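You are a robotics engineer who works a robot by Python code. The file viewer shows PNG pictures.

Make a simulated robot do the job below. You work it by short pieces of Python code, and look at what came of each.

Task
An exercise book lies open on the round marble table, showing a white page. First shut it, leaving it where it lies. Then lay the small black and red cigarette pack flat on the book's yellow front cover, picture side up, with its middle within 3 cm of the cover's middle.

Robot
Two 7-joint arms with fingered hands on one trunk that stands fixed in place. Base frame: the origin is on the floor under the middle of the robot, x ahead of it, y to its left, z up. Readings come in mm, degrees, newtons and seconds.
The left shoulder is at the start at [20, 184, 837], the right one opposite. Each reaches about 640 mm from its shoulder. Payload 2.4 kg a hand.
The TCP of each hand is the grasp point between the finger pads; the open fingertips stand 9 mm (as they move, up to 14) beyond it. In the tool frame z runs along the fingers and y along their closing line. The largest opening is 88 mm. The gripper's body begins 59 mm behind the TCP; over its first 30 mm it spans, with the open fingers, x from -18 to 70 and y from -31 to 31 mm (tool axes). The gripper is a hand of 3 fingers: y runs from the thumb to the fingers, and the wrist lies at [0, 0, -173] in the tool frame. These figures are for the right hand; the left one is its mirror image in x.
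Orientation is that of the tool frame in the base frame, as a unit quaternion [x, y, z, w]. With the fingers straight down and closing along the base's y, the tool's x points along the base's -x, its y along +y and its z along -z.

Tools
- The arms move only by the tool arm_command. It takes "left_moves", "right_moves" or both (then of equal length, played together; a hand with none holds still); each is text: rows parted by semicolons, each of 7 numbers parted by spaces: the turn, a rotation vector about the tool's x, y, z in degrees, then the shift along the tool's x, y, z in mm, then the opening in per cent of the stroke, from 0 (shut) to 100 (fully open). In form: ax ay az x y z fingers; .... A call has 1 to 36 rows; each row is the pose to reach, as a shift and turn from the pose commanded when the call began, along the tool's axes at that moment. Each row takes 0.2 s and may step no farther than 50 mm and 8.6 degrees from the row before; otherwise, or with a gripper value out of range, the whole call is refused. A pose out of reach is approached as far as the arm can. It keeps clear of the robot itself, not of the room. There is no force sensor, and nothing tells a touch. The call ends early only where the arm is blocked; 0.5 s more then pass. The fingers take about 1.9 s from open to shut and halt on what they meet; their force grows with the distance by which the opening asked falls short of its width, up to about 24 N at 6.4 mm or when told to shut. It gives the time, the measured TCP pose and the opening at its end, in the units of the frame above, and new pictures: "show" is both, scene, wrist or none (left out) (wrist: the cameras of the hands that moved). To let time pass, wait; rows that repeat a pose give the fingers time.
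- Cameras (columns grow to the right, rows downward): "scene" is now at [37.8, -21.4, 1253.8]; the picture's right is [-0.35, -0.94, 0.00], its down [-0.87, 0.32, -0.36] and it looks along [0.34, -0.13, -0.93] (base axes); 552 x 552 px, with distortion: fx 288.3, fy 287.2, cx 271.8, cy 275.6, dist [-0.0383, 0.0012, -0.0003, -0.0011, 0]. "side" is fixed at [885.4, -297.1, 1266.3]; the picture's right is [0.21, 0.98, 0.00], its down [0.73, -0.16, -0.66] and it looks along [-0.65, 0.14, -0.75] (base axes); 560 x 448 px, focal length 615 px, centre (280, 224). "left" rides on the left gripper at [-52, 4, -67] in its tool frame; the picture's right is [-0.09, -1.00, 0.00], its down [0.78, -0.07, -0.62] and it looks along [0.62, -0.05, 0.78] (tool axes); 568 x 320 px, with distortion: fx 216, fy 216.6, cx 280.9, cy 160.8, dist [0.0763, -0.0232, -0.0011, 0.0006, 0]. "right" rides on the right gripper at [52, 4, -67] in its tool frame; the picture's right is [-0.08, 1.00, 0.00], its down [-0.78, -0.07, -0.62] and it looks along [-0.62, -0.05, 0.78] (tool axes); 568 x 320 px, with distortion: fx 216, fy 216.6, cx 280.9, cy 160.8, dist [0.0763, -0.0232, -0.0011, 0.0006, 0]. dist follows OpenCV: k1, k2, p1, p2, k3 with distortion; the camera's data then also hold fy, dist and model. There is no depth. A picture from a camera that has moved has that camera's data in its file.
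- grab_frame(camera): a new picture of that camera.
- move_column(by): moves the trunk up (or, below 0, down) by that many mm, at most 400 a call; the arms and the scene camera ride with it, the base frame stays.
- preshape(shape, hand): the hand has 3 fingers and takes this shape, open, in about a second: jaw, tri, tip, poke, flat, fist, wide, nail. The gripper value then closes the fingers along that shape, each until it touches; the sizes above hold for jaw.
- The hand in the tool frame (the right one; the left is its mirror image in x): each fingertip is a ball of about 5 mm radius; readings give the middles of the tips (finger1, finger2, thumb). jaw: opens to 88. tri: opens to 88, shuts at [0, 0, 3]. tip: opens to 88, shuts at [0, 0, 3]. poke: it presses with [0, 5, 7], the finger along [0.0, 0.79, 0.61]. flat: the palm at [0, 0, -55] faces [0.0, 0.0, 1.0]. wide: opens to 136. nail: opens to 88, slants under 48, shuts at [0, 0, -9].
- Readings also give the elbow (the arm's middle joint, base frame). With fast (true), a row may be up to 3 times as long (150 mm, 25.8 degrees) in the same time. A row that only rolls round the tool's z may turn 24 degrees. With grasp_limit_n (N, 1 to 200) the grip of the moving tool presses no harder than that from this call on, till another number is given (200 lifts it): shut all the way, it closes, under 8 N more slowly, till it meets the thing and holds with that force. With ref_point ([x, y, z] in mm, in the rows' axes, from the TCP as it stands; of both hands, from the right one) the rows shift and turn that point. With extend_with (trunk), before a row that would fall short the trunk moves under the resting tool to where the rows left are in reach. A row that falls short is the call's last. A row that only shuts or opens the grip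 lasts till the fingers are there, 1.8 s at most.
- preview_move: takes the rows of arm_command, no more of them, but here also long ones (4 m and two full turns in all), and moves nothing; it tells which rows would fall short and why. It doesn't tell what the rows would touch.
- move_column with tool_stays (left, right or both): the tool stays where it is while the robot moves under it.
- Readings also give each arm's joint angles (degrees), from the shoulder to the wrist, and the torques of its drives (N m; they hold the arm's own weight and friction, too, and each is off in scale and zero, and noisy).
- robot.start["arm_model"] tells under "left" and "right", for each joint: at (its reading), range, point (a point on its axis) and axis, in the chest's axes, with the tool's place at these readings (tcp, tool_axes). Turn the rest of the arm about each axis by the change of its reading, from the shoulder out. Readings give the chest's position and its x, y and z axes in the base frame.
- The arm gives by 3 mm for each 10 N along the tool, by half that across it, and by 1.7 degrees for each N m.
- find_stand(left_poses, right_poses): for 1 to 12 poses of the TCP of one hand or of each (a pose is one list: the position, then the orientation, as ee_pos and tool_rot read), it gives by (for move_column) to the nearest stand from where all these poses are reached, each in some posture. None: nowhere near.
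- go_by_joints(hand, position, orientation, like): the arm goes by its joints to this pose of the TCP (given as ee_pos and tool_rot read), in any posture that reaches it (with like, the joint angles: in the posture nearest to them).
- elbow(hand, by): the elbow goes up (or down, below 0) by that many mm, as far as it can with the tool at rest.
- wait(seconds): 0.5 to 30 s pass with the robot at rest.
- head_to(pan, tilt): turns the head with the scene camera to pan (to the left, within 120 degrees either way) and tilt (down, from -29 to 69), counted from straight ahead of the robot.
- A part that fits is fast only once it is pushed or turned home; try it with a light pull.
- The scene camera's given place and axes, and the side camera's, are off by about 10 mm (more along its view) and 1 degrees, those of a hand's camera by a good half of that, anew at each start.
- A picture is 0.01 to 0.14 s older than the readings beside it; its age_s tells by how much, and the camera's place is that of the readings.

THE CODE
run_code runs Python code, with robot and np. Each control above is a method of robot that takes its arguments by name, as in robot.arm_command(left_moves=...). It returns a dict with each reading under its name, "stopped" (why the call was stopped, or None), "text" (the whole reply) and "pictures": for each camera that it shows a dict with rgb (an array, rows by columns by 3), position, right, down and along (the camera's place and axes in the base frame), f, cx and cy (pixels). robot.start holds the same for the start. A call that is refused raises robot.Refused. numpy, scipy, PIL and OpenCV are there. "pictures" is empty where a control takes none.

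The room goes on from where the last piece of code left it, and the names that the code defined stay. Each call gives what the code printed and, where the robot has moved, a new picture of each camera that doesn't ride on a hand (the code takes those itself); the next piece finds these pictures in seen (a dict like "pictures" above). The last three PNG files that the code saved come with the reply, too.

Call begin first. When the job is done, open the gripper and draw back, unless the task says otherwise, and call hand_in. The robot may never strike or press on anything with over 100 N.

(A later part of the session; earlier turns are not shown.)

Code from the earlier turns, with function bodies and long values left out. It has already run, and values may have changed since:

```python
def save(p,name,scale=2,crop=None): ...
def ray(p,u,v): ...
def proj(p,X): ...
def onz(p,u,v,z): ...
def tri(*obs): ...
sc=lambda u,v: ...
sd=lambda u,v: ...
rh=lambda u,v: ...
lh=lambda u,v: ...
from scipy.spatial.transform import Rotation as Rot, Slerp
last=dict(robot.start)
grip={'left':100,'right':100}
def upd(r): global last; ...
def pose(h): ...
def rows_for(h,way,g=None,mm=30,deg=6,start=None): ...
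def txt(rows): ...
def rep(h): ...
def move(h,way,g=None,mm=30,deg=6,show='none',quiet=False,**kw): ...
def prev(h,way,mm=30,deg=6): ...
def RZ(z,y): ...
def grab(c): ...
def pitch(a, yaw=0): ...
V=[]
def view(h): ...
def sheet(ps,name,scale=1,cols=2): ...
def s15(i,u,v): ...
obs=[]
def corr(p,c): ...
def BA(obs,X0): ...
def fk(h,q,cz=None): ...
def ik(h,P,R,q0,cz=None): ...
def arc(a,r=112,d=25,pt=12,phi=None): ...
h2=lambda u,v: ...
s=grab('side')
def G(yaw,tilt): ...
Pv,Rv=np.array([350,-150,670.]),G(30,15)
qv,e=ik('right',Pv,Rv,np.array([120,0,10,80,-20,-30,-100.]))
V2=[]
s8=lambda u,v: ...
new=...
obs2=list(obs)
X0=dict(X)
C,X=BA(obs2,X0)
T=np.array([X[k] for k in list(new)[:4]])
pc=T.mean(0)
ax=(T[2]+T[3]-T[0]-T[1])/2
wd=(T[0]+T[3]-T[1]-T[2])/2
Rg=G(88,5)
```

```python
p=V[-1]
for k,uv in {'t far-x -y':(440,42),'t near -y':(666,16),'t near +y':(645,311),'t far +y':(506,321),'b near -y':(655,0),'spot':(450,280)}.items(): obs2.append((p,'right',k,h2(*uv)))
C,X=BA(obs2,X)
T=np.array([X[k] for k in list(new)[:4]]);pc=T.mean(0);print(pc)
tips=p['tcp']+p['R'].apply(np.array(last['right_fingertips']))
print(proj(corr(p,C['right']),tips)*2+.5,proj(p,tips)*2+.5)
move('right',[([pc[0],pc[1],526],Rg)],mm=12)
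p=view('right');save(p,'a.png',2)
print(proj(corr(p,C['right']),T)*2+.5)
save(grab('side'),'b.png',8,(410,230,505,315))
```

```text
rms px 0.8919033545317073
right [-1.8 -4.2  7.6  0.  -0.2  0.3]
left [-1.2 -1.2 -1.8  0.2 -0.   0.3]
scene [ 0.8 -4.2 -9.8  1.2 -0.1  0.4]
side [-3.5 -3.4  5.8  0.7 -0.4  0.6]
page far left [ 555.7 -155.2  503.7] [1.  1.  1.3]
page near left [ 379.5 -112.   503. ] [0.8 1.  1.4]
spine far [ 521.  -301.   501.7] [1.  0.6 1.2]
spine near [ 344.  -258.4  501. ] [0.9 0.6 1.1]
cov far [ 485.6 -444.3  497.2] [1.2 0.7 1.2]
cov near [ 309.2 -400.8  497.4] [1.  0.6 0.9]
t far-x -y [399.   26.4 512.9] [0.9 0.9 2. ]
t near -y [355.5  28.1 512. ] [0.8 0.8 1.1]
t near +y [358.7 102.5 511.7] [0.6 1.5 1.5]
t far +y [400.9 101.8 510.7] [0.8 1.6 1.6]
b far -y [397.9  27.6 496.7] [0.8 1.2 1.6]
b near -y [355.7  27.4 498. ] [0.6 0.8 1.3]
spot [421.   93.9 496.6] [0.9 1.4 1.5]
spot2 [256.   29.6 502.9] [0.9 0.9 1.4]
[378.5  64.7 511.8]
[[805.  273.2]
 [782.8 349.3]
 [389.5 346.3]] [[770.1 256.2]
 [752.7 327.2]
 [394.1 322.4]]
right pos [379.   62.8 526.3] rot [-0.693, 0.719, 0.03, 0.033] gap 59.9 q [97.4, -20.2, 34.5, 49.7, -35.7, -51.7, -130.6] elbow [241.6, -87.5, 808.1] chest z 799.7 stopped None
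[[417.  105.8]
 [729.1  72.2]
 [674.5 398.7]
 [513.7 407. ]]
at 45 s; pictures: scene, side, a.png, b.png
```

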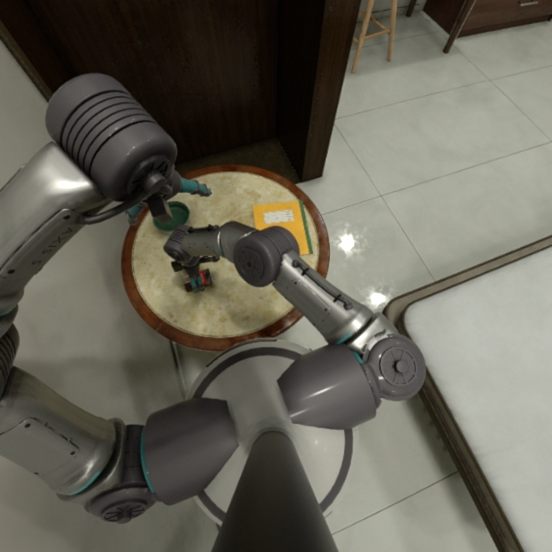

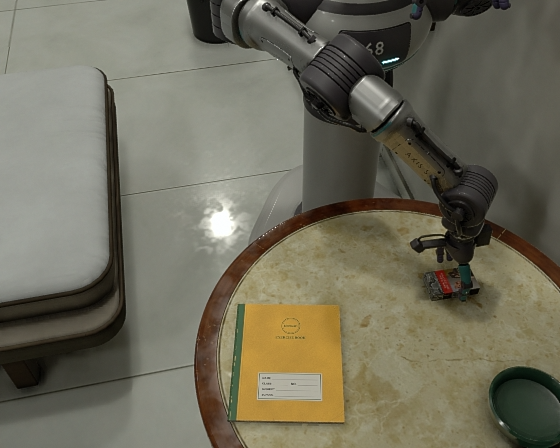

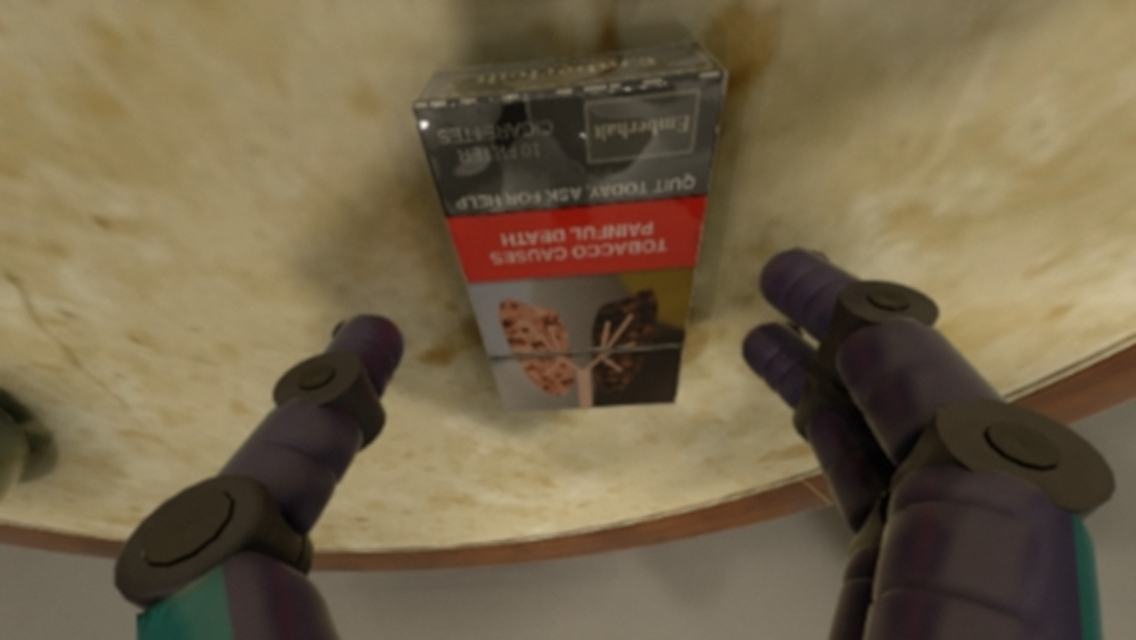

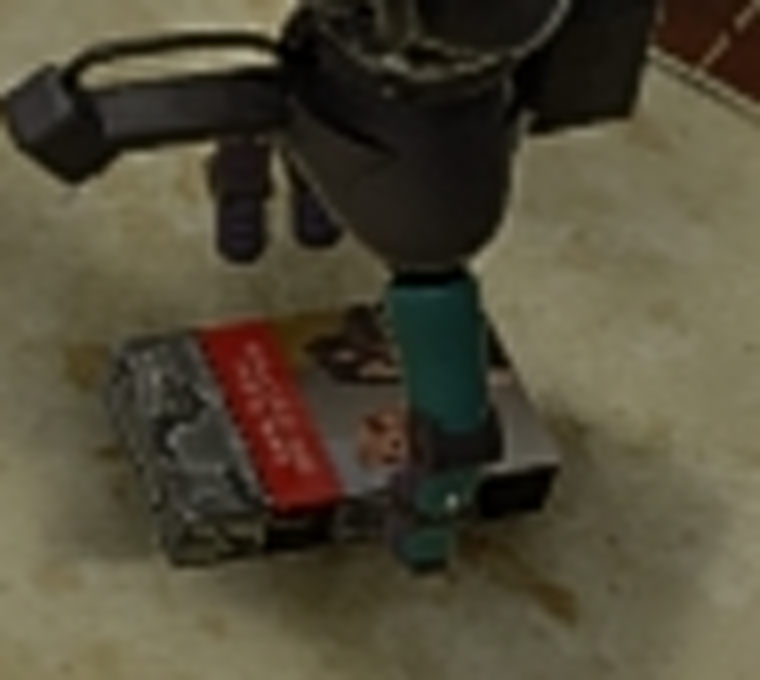

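```python
move('right',[([378,64.7,508.5],Rg)],mm=5)
print(last['right_fingertips'],last['right_joint torques'])
p1=view('right')
p0,R0=pose('right')
r=upd(robot.arm_command(right_moves='0 0 0 0 0 0 0; 0 0 0 0 0 0 0; 0 0 0 0 0 0 0',grasp_limit_n=7,show='none'));grip['right']=0
rep('right');print(last['right_fingertips'],last['right_joint torques'])
p2=view('right');sheet([p1,p2],'a.png',1.5)
save(grab('side'),'b.png',8,(410,230,505,315))
```

```text
right pos [378.8  66.6 508.8] rot [-0.695, 0.718, 0.029, 0.029] gap 59.9 q [92.7, -21.8, 33.2, 44.4, -36.2, -52.5, -131.8] elbow [239.2, -80.8, 788.5] chest z 799.7 stopped None
[[7.9, 36.9, 4.6], [-7.7, 36.2, 3.1], [-0.1, -36.6, 2.8]] [7.15, 0.24, 1.05, -1.89, -0.08, 0.11, 0.05]
right pos [378.9  66.5 508.4] rot [-0.695, 0.718, 0.028, 0.029] gap 38.7 q [92.7, -21.8, 33.2, 44.4, -36.3, -52.4, -131.8] elbow [236.6, -82.0, 787.9] chest z 799.7 stopped None
[[7.7, 23.4, 3.6], [-8.4, 23.6, 3.4], [-0.2, -27.5, 2.7]] [7.63, 0.34, 1.14, -1.76, -0.04, 0.01, 0.05]
at 48 s; pictures: scene, side, a.png, b.png
```

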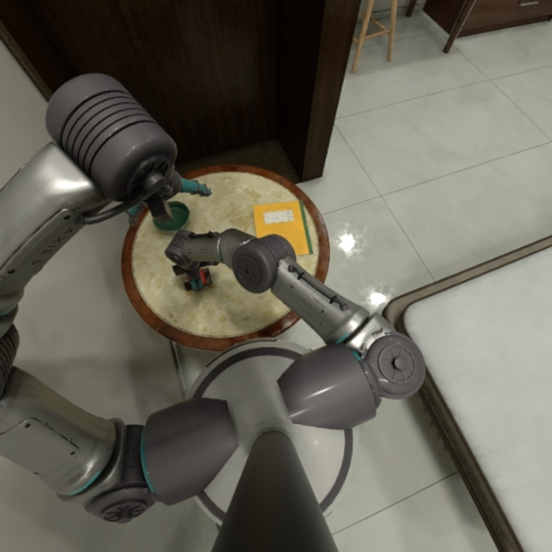

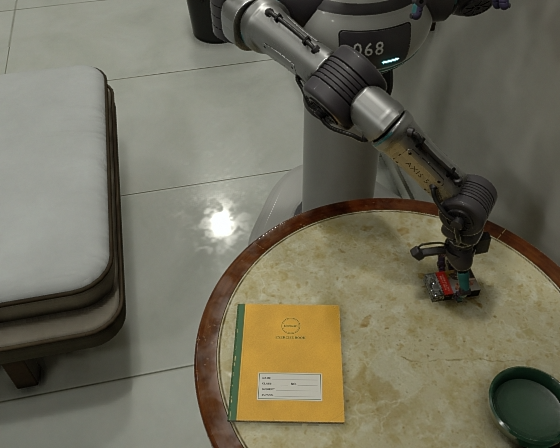

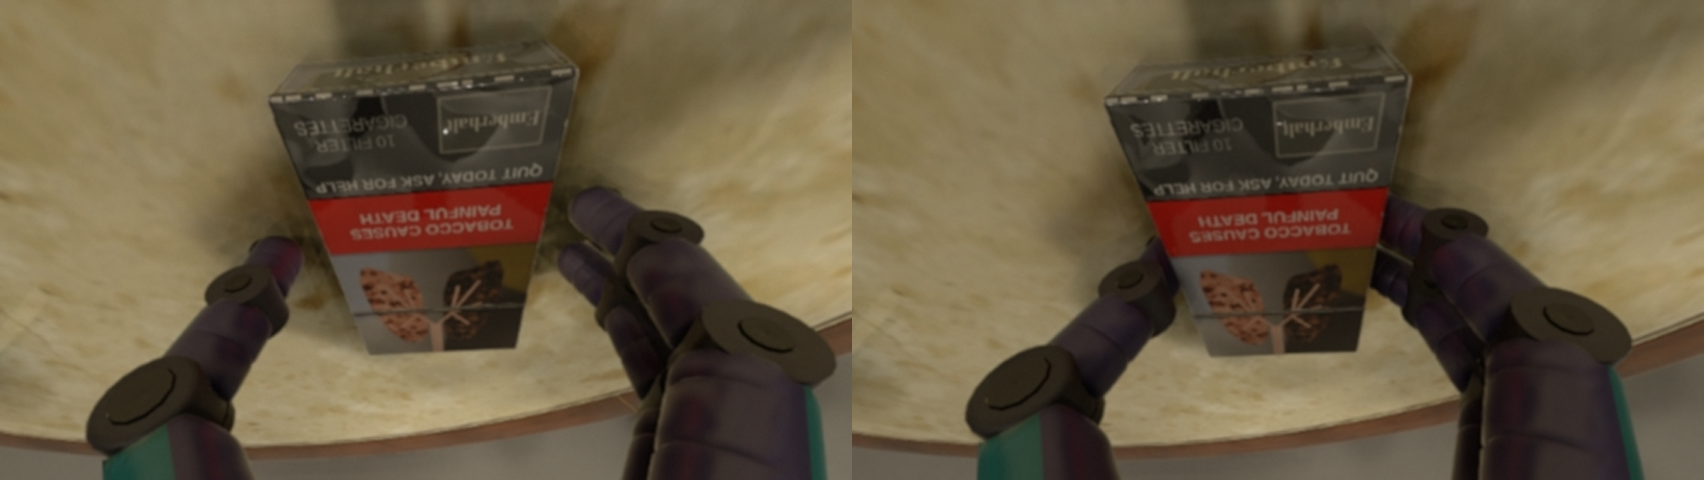

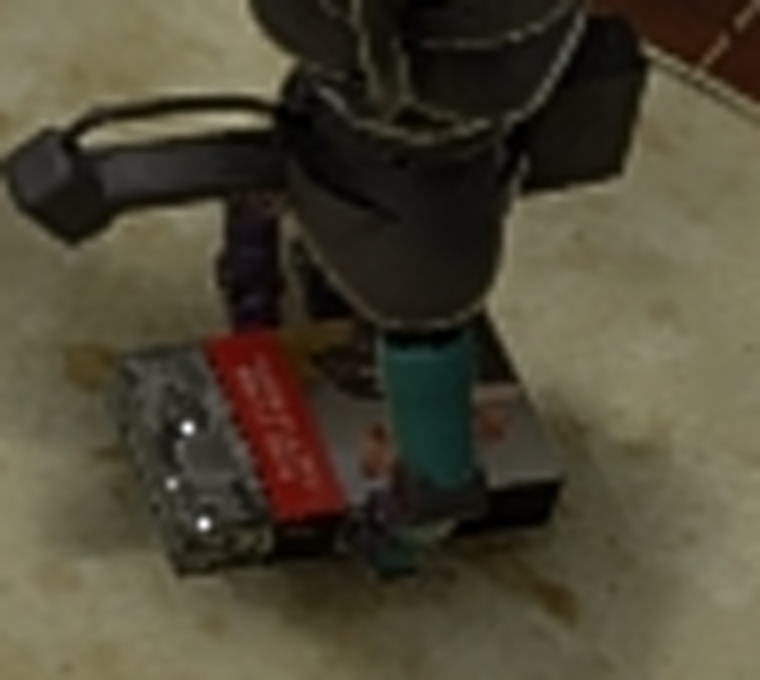

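```python
Pg,Rgr=pose('right');pg=p2
move('right',[(Pg+[0,0,20],Rgr)],mm=5,quiet=True)
move('right',[(Pg+[0,-10,60],Rgr)],mm=12)
print(last['right_fingertips'])
p3=view('right');sheet([pg,p3],'a.png',1.5)
cc=np.mean([X[k] for k in ['page far left','page near left','spine far','spine near']],0);print(cc)
Rpl=G(-13.3,5)
prev('right',[([410,-80,570],G(40,5)),([cc[0],cc[1],570],Rpl),([cc[0],cc[1],513],Rpl)])
```

```text
right pos [378.   55.6 566.9] rot [-0.695, 0.718, 0.029, 0.029] gap 38.7 q [105.4, -15.3, 40.4, 58.8, -39.2, -54.0, -127.4] elbow [246.9, -101.1, 842.9] chest z 801.3 stopped None
[[7.7, 23.4, 3.6], [-8.4, 23.6, 3.4], [-0.2, -27.5, 2.7]]
[ 450.1 -206.6  502.4]
20 every row is in reach
right fingertips at the last pose, as now bent (base frame): [[448.0, -182.0, 511.0], [464.0, -186.0, 512.0], [444.0, -233.0, 512.0]]
at 51 s; pictures: scene, side, a.png
```

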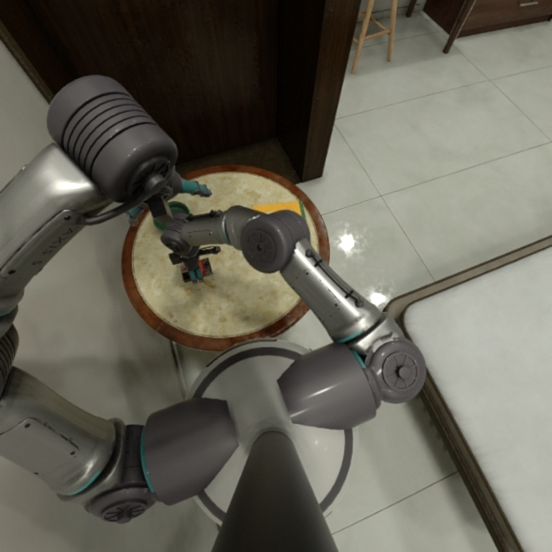

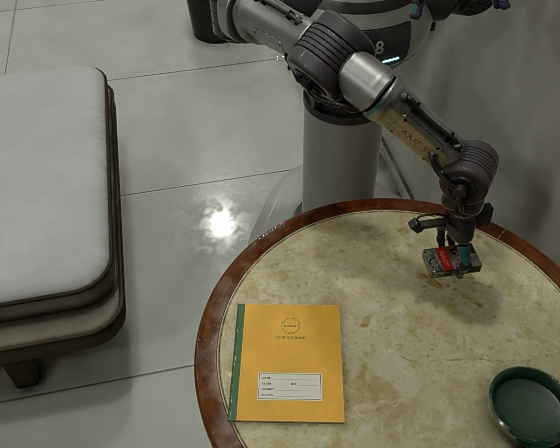

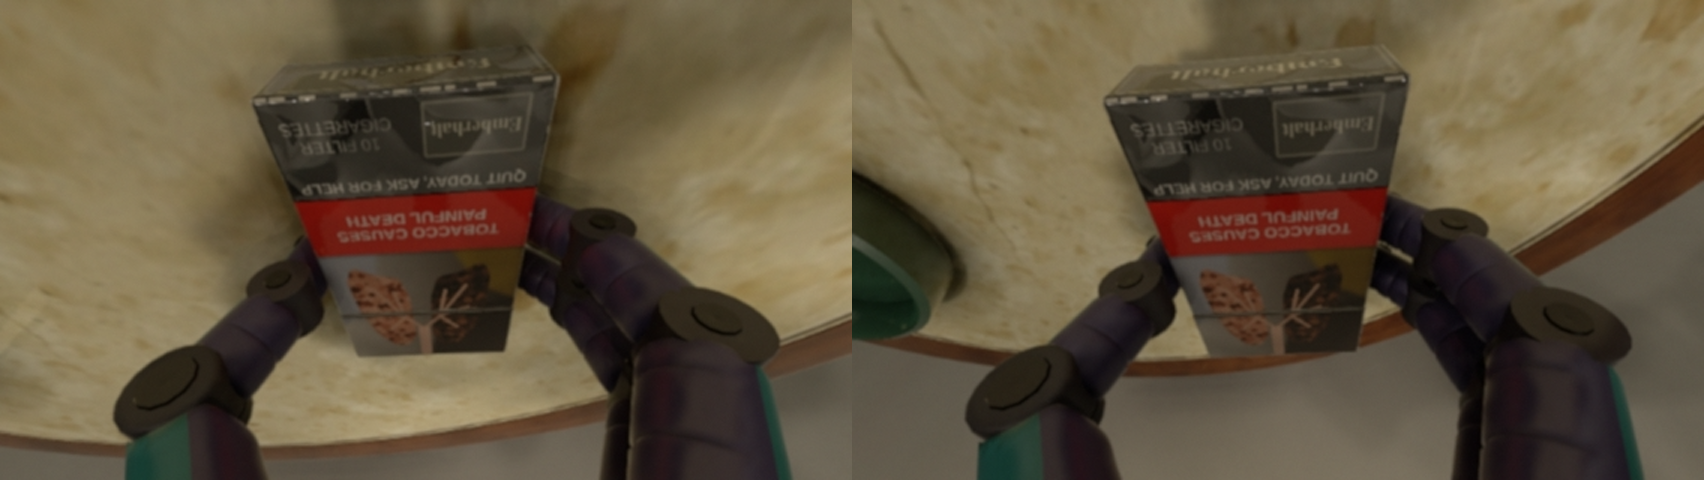

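```python
Rpl=Rot.from_euler('z',-13.3-88,degrees=True)*Rgr
off=Rgr.inv().apply(np.array([380.5,64.7,508.4])-Pg);print(off)
Pt=np.array([449.5,-206.5,0])-Rpl.apply(off);Pt[2]=0
move('right',[([410,-80,570],G(40,5)),(Pt+[0,0,570],Rpl)],mm=20,deg=5)
move('right',[(Pt+[0,0,533],Rpl)],mm=10)
p=view('right');save(p,'a.png',2)
save(grab('side'),'b.png',5,(200,270,380,440))
print(proj(corr(p,C['right']),[X[k] for k in ['page far left','page near left','spine far','spine near']])*2)
```

```text
[ 1.7 -1.7 -0.1]
right pos [ 452.4 -205.   572. ] rot [0.113, 0.993, -0.005, 0.041] gap 38.7 q [110.5, 10.2, 13.5, 61.2, -23.1, -47.5, -67.0] elbow [248.2, -220.1, 860.6] chest z 803.3 stopped None
right pos [ 450.  -205.1  531.4] rot [0.113, 0.993, -0.005, 0.041] gap 38.7 q [103.6, 9.6, 13.5, 57.8, -23.3, -43.8, -67.2] elbow [257.9, -214.8, 833.5] chest z 803.3 stopped None
[[ 794.5  454.2]
 [-819.8 2097.4]
 [ 378.1  469.2]
 [ 469.4  227.9]]
at 57 s; pictures: scene, side, a.png, b.png
```

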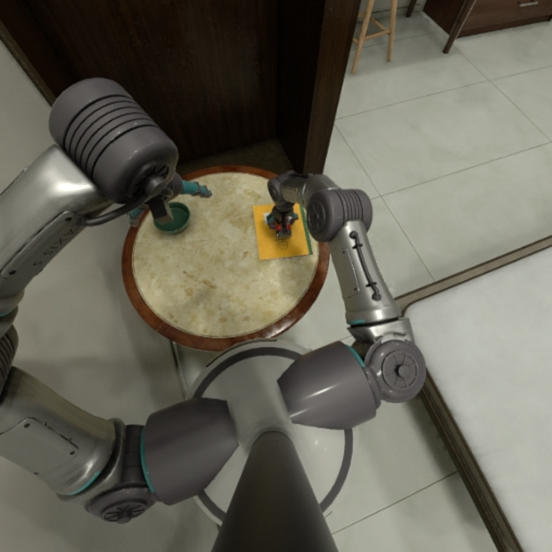

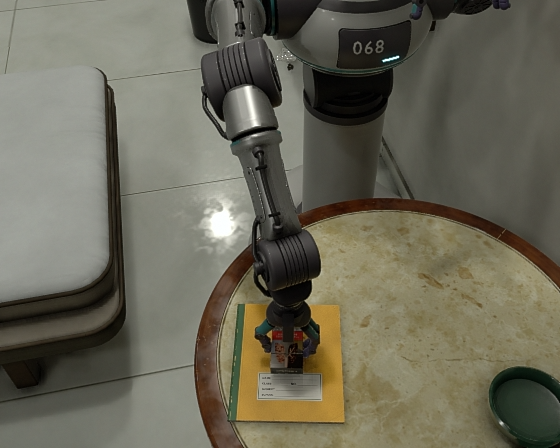

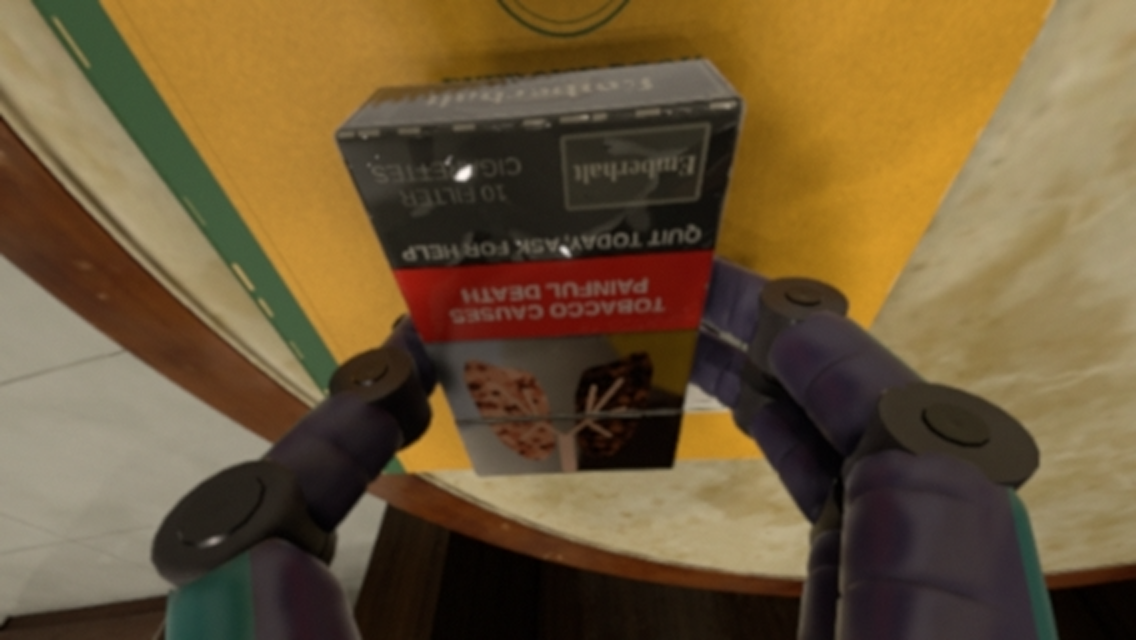

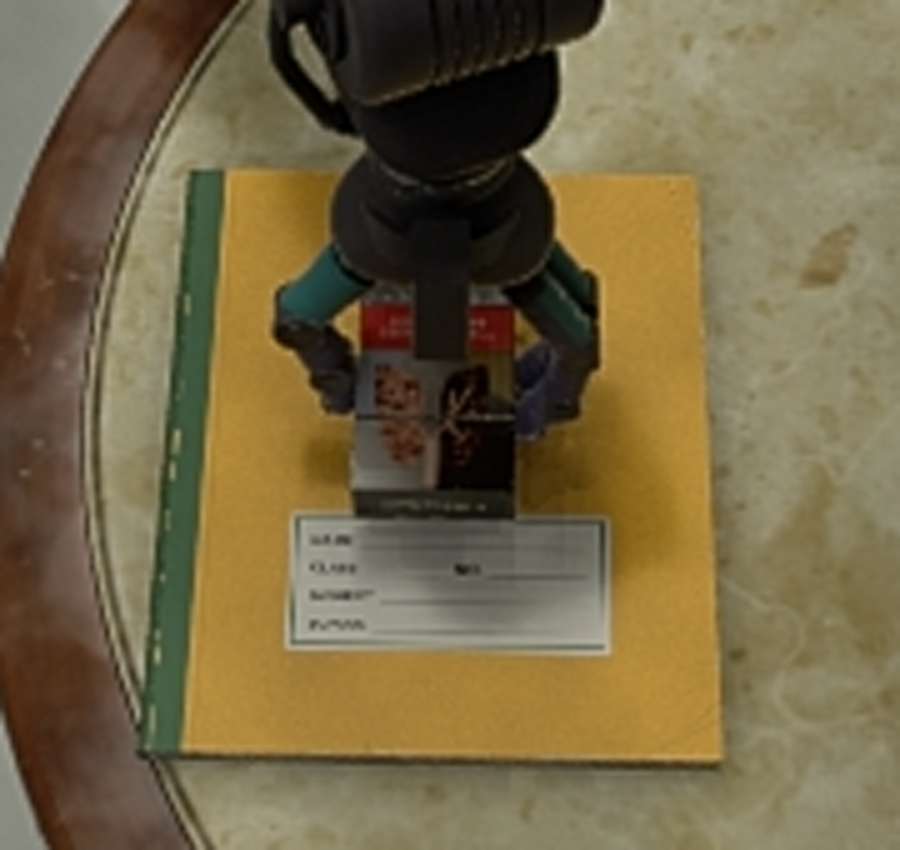

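```python
move('right',[(Pt+[0,0,514],Rpl)],mm=3)
print(last['right_joint torques'],last['right_fingertips'])
p=view('right');sheet([p3,p],'a.png',1.5)
save(grab('side'),'b.png',5,(200,270,380,440))
```

```text
right pos [ 453.6 -205.   515.6] rot [0.117, 0.992, -0.004, 0.041] gap 38.7 q [99.2, 9.1, 14.0, 53.0, -22.9, -44.1, -67.6] elbow [257.4, -213.2, 815.6] chest z 803.3 stopped None
[8.53, -0.28, 0.64, -2.04, -0.06, 0.04, 0.05] [[7.7, 23.4, 3.6], [-8.4, 23.6, 3.4], [-0.2, -27.5, 2.7]]
at 58 s; pictures: scene, side, a.png, b.png
```

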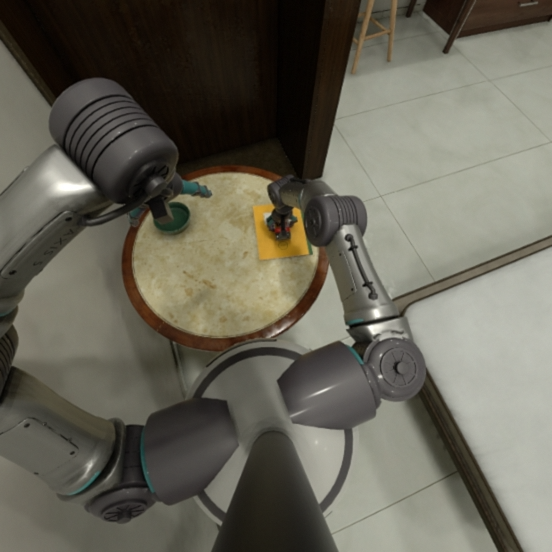

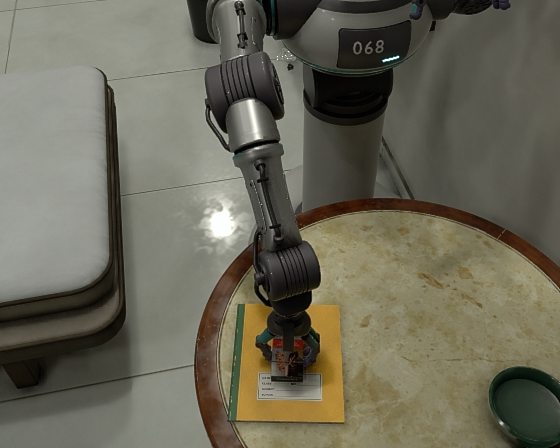

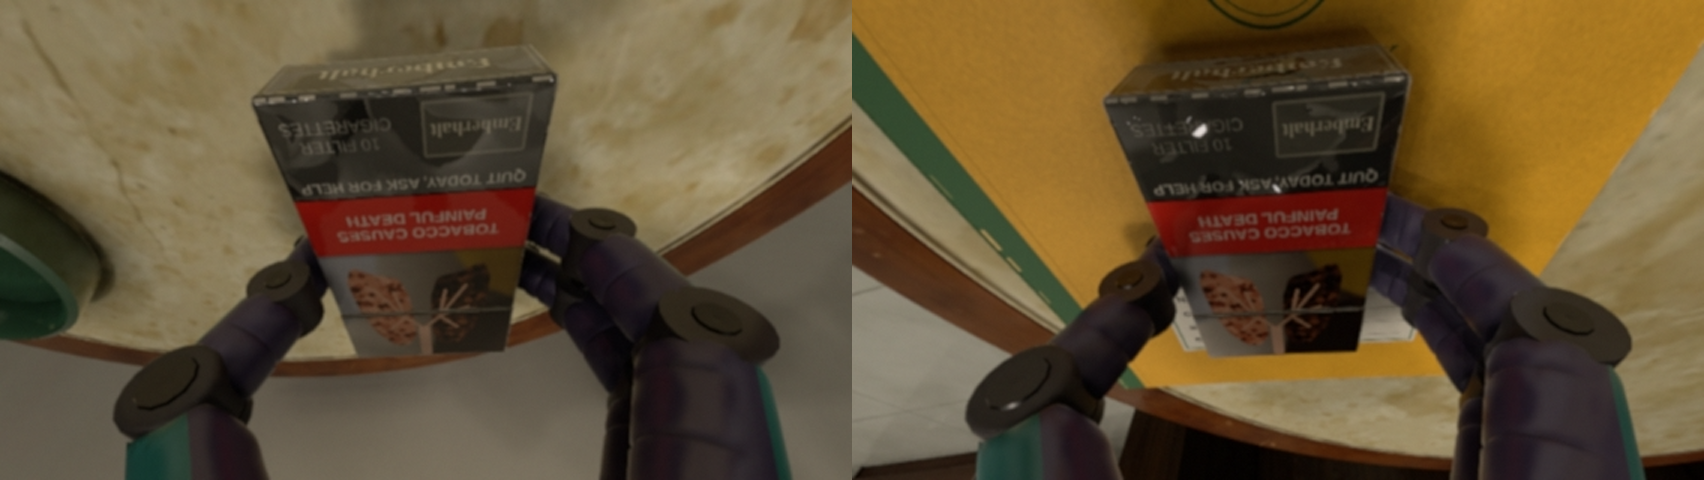

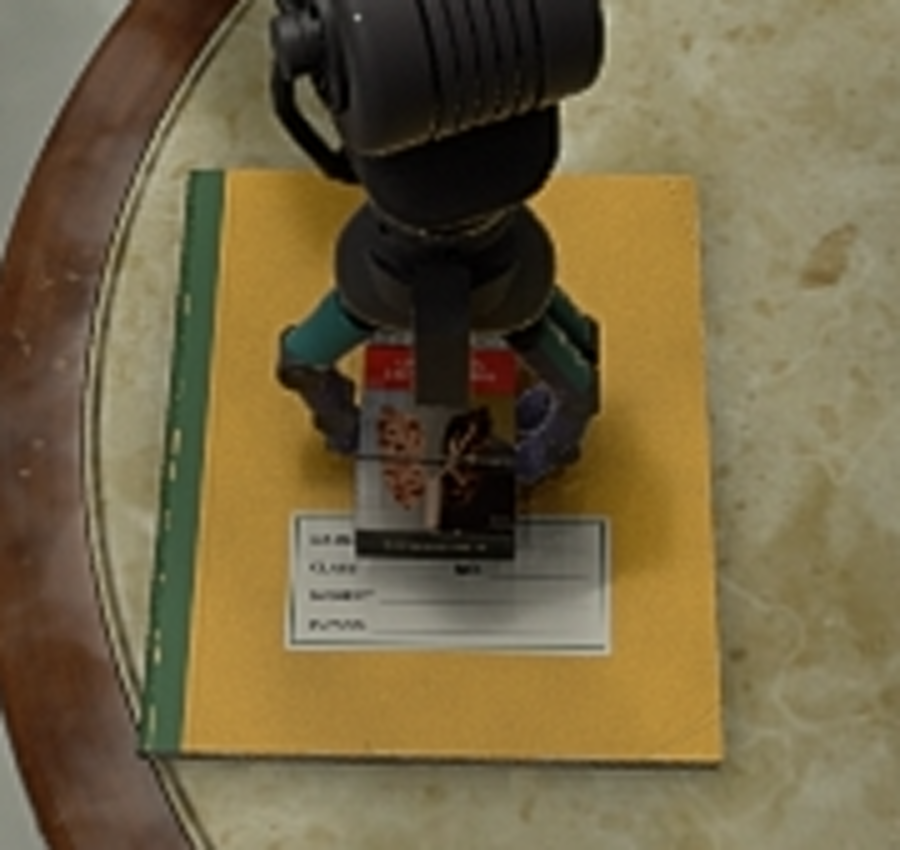

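```python
p,R=pose('right')
move('right',[(p+[-1,0,-2.7],R)],mm=1.5);print(last['right_joint torques'])
pa=view('right')
r=upd(robot.arm_command(right_moves='0 0 0 0 0 0 52; 0 0 0 0 0 0 60; 0 0 0 0 0 0 72; 0 0 0 0 0 0 72',show='none'));grip['right']=72;rep('right')
pb=view('right')
p,R=pose('right')
move('right',[(p+[0,0,50],R)],mm=8)
pc_=view('right')
move('right',[([370,-200,650],G(-13,5))],g=100)
pd=view('right');sheet([pa,pb,pc_,pd],'a.png',1.5)
```

```text
right pos [ 452.1 -205.7  513.7] rot [0.117, 0.992, -0.005, 0.04] gap 38.7 q [99.2, 9.2, 13.9, 53.4, -22.9, -43.7, -67.5] elbow [257.4, -213.2, 815.6] chest z 803.4 stopped None
[7.36, -0.17, 0.65, -1.97, -0.05, 0.1, 0.01]
right pos [ 452.2 -205.4  513.2] rot [0.117, 0.992, -0.004, 0.041] gap 65.1 q [99.1, 9.2, 13.9, 53.3, -22.9, -43.6, -67.6] elbow [257.4, -213.2, 815.6] chest z 803.3 stopped None
right pos [ 452.4 -205.7  560.6] rot [0.117, 0.992, -0.005, 0.04] gap 64.1 q [108.9, 9.9, 13.3, 60.6, -22.9, -46.4, -66.6] elbow [255.3, -220.4, 856.7] chest z 803.3 stopped None
right pos [ 369.8 -200.1  651.9] rot [0.112, 0.993, -0.003, 0.041] gap 87.9 q [140.7, 12.0, 8.2, 100.1, -24.6, -39.1, -59.9] elbow [187.7, -229.2, 966.5] chest z 803.3 stopped None
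at 64 s; pictures: scene, side, a.png
```

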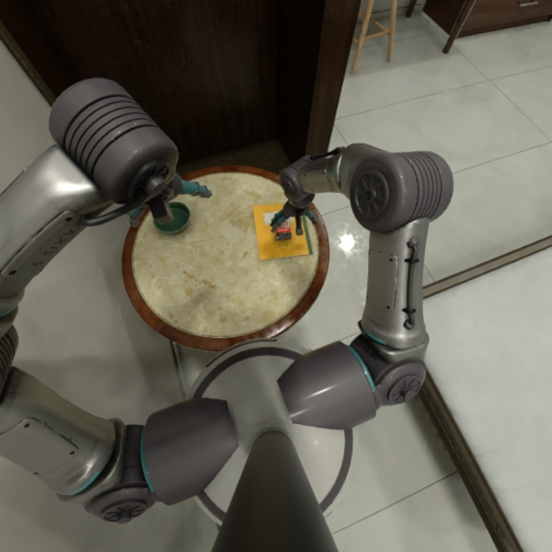

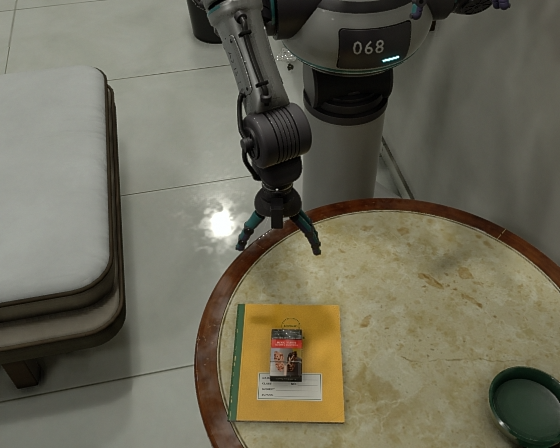

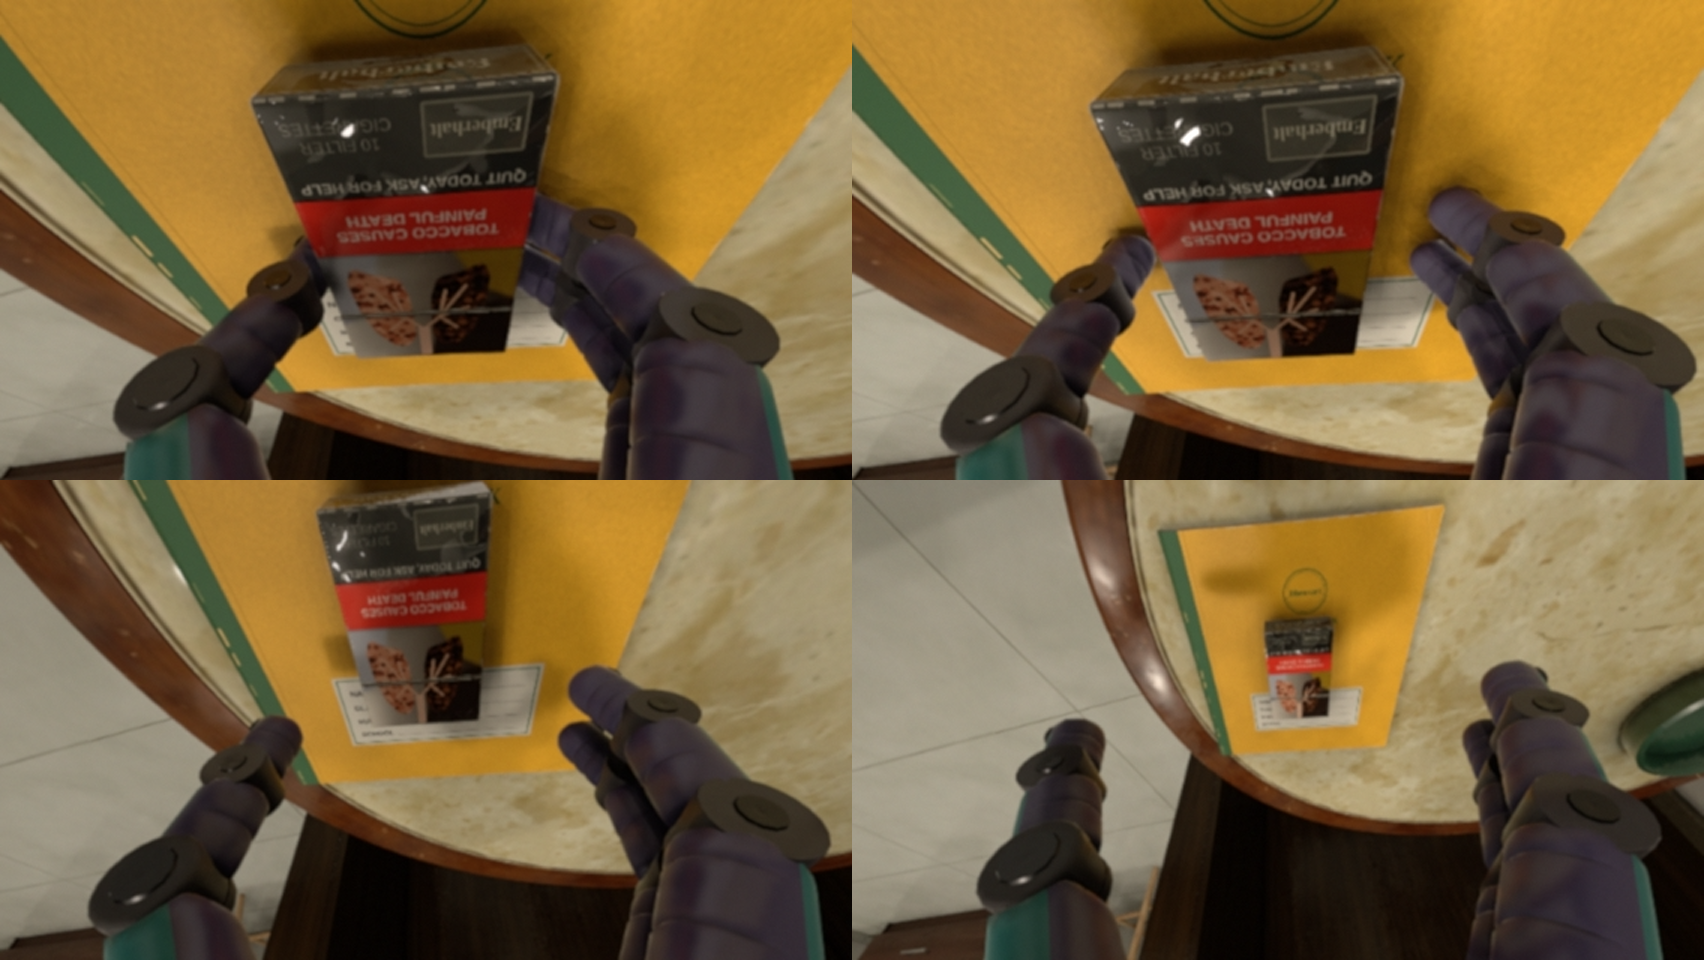

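```python
q=corr(pd,C['right'])
cv=np.array([onz(q,*s15(4,u,v),504) for u,v in [(1158,532),(1444,506),(1387,745),(1223,755)]])
pk=np.array([onz(q,*s15(4,u,v),517) for u,v in [(1264,631),(1335,626),(1329,716),(1274,719)]])
print(cv,cv.mean(0),pk.mean(0),'offset',np.linalg.norm((cv.mean(0)-pk.mean(0))[:2]))
move('right',[([300,-290,740],G(0,0))])
upd(robot.wait(seconds=1.5))
s=grab('side');save(s,'a.png',5,(200,270,380,440))
q=corr(s,C['side'])
cv=np.array([onz(q,u,v,504) for u,v in [(237.8,303.6),(338.8,304.8),(344,421.2),(227.8,419.6)]])
pk=np.array([onz(q,u,v,517) for u,v in [(272.3,328.6),(302.2,329),(302.2,376.5),(270.4,376.2)]])
print(cv.mean(0),pk.mean(0))
```

```text
[[ 344.1 -257.6  504. ]
 [ 380.9 -111.9  504. ]
 [ 557.  -153.7  504. ]
 [ 521.8 -300.3  504. ]] [ 450.9 -205.9  504. ] [ 451.1 -207.4  517. ] offset 1.5152870878105171
right pos [ 298.2 -288.2  741.3] rot [0.003, 1.0, 0.0, 0.0] gap 87.9 q [166.8, 28.7, -2.0, 106.8, -31.6, -61.4, -82.5] elbow [94.0, -298.8, 1002.2] chest z 803.3 stopped None
[ 450.8 -206.7  504. ] [ 448.5 -206.5  517. ]
at 67 s; pictures: scene, side, a.png
```

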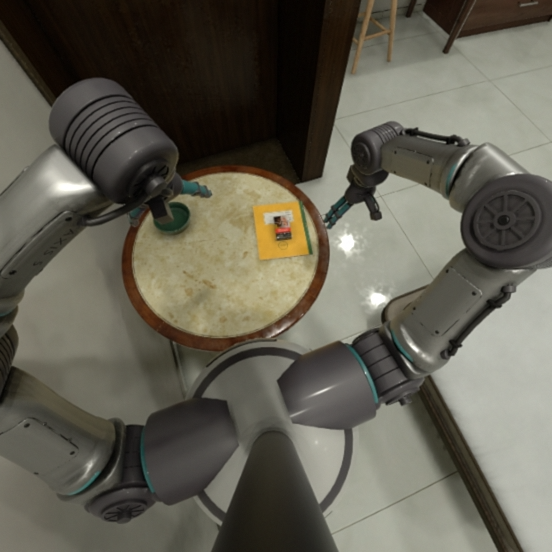

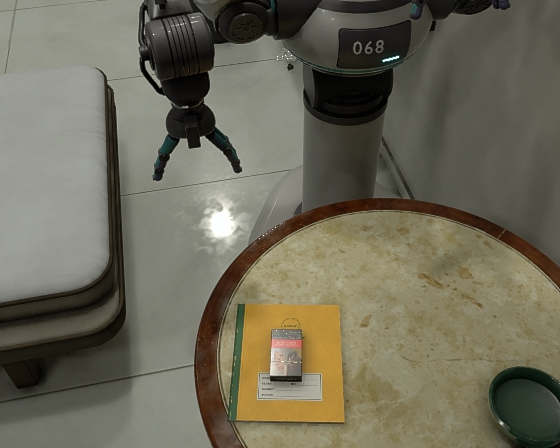

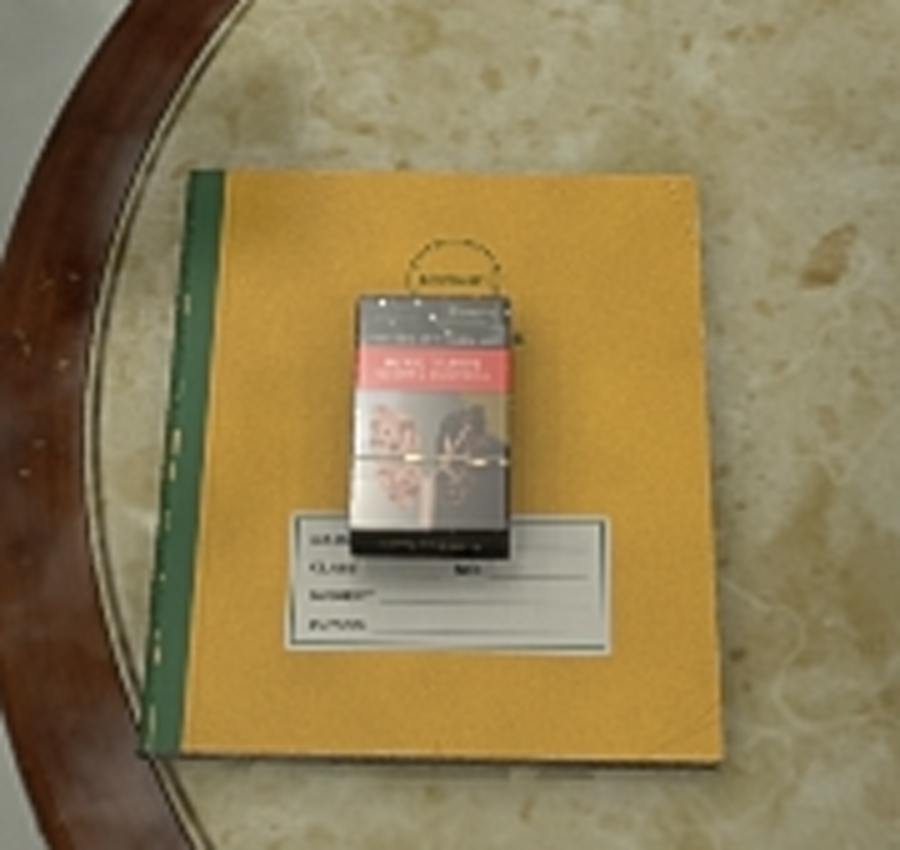

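Request:
hand_in()

```text
Handed in.
```

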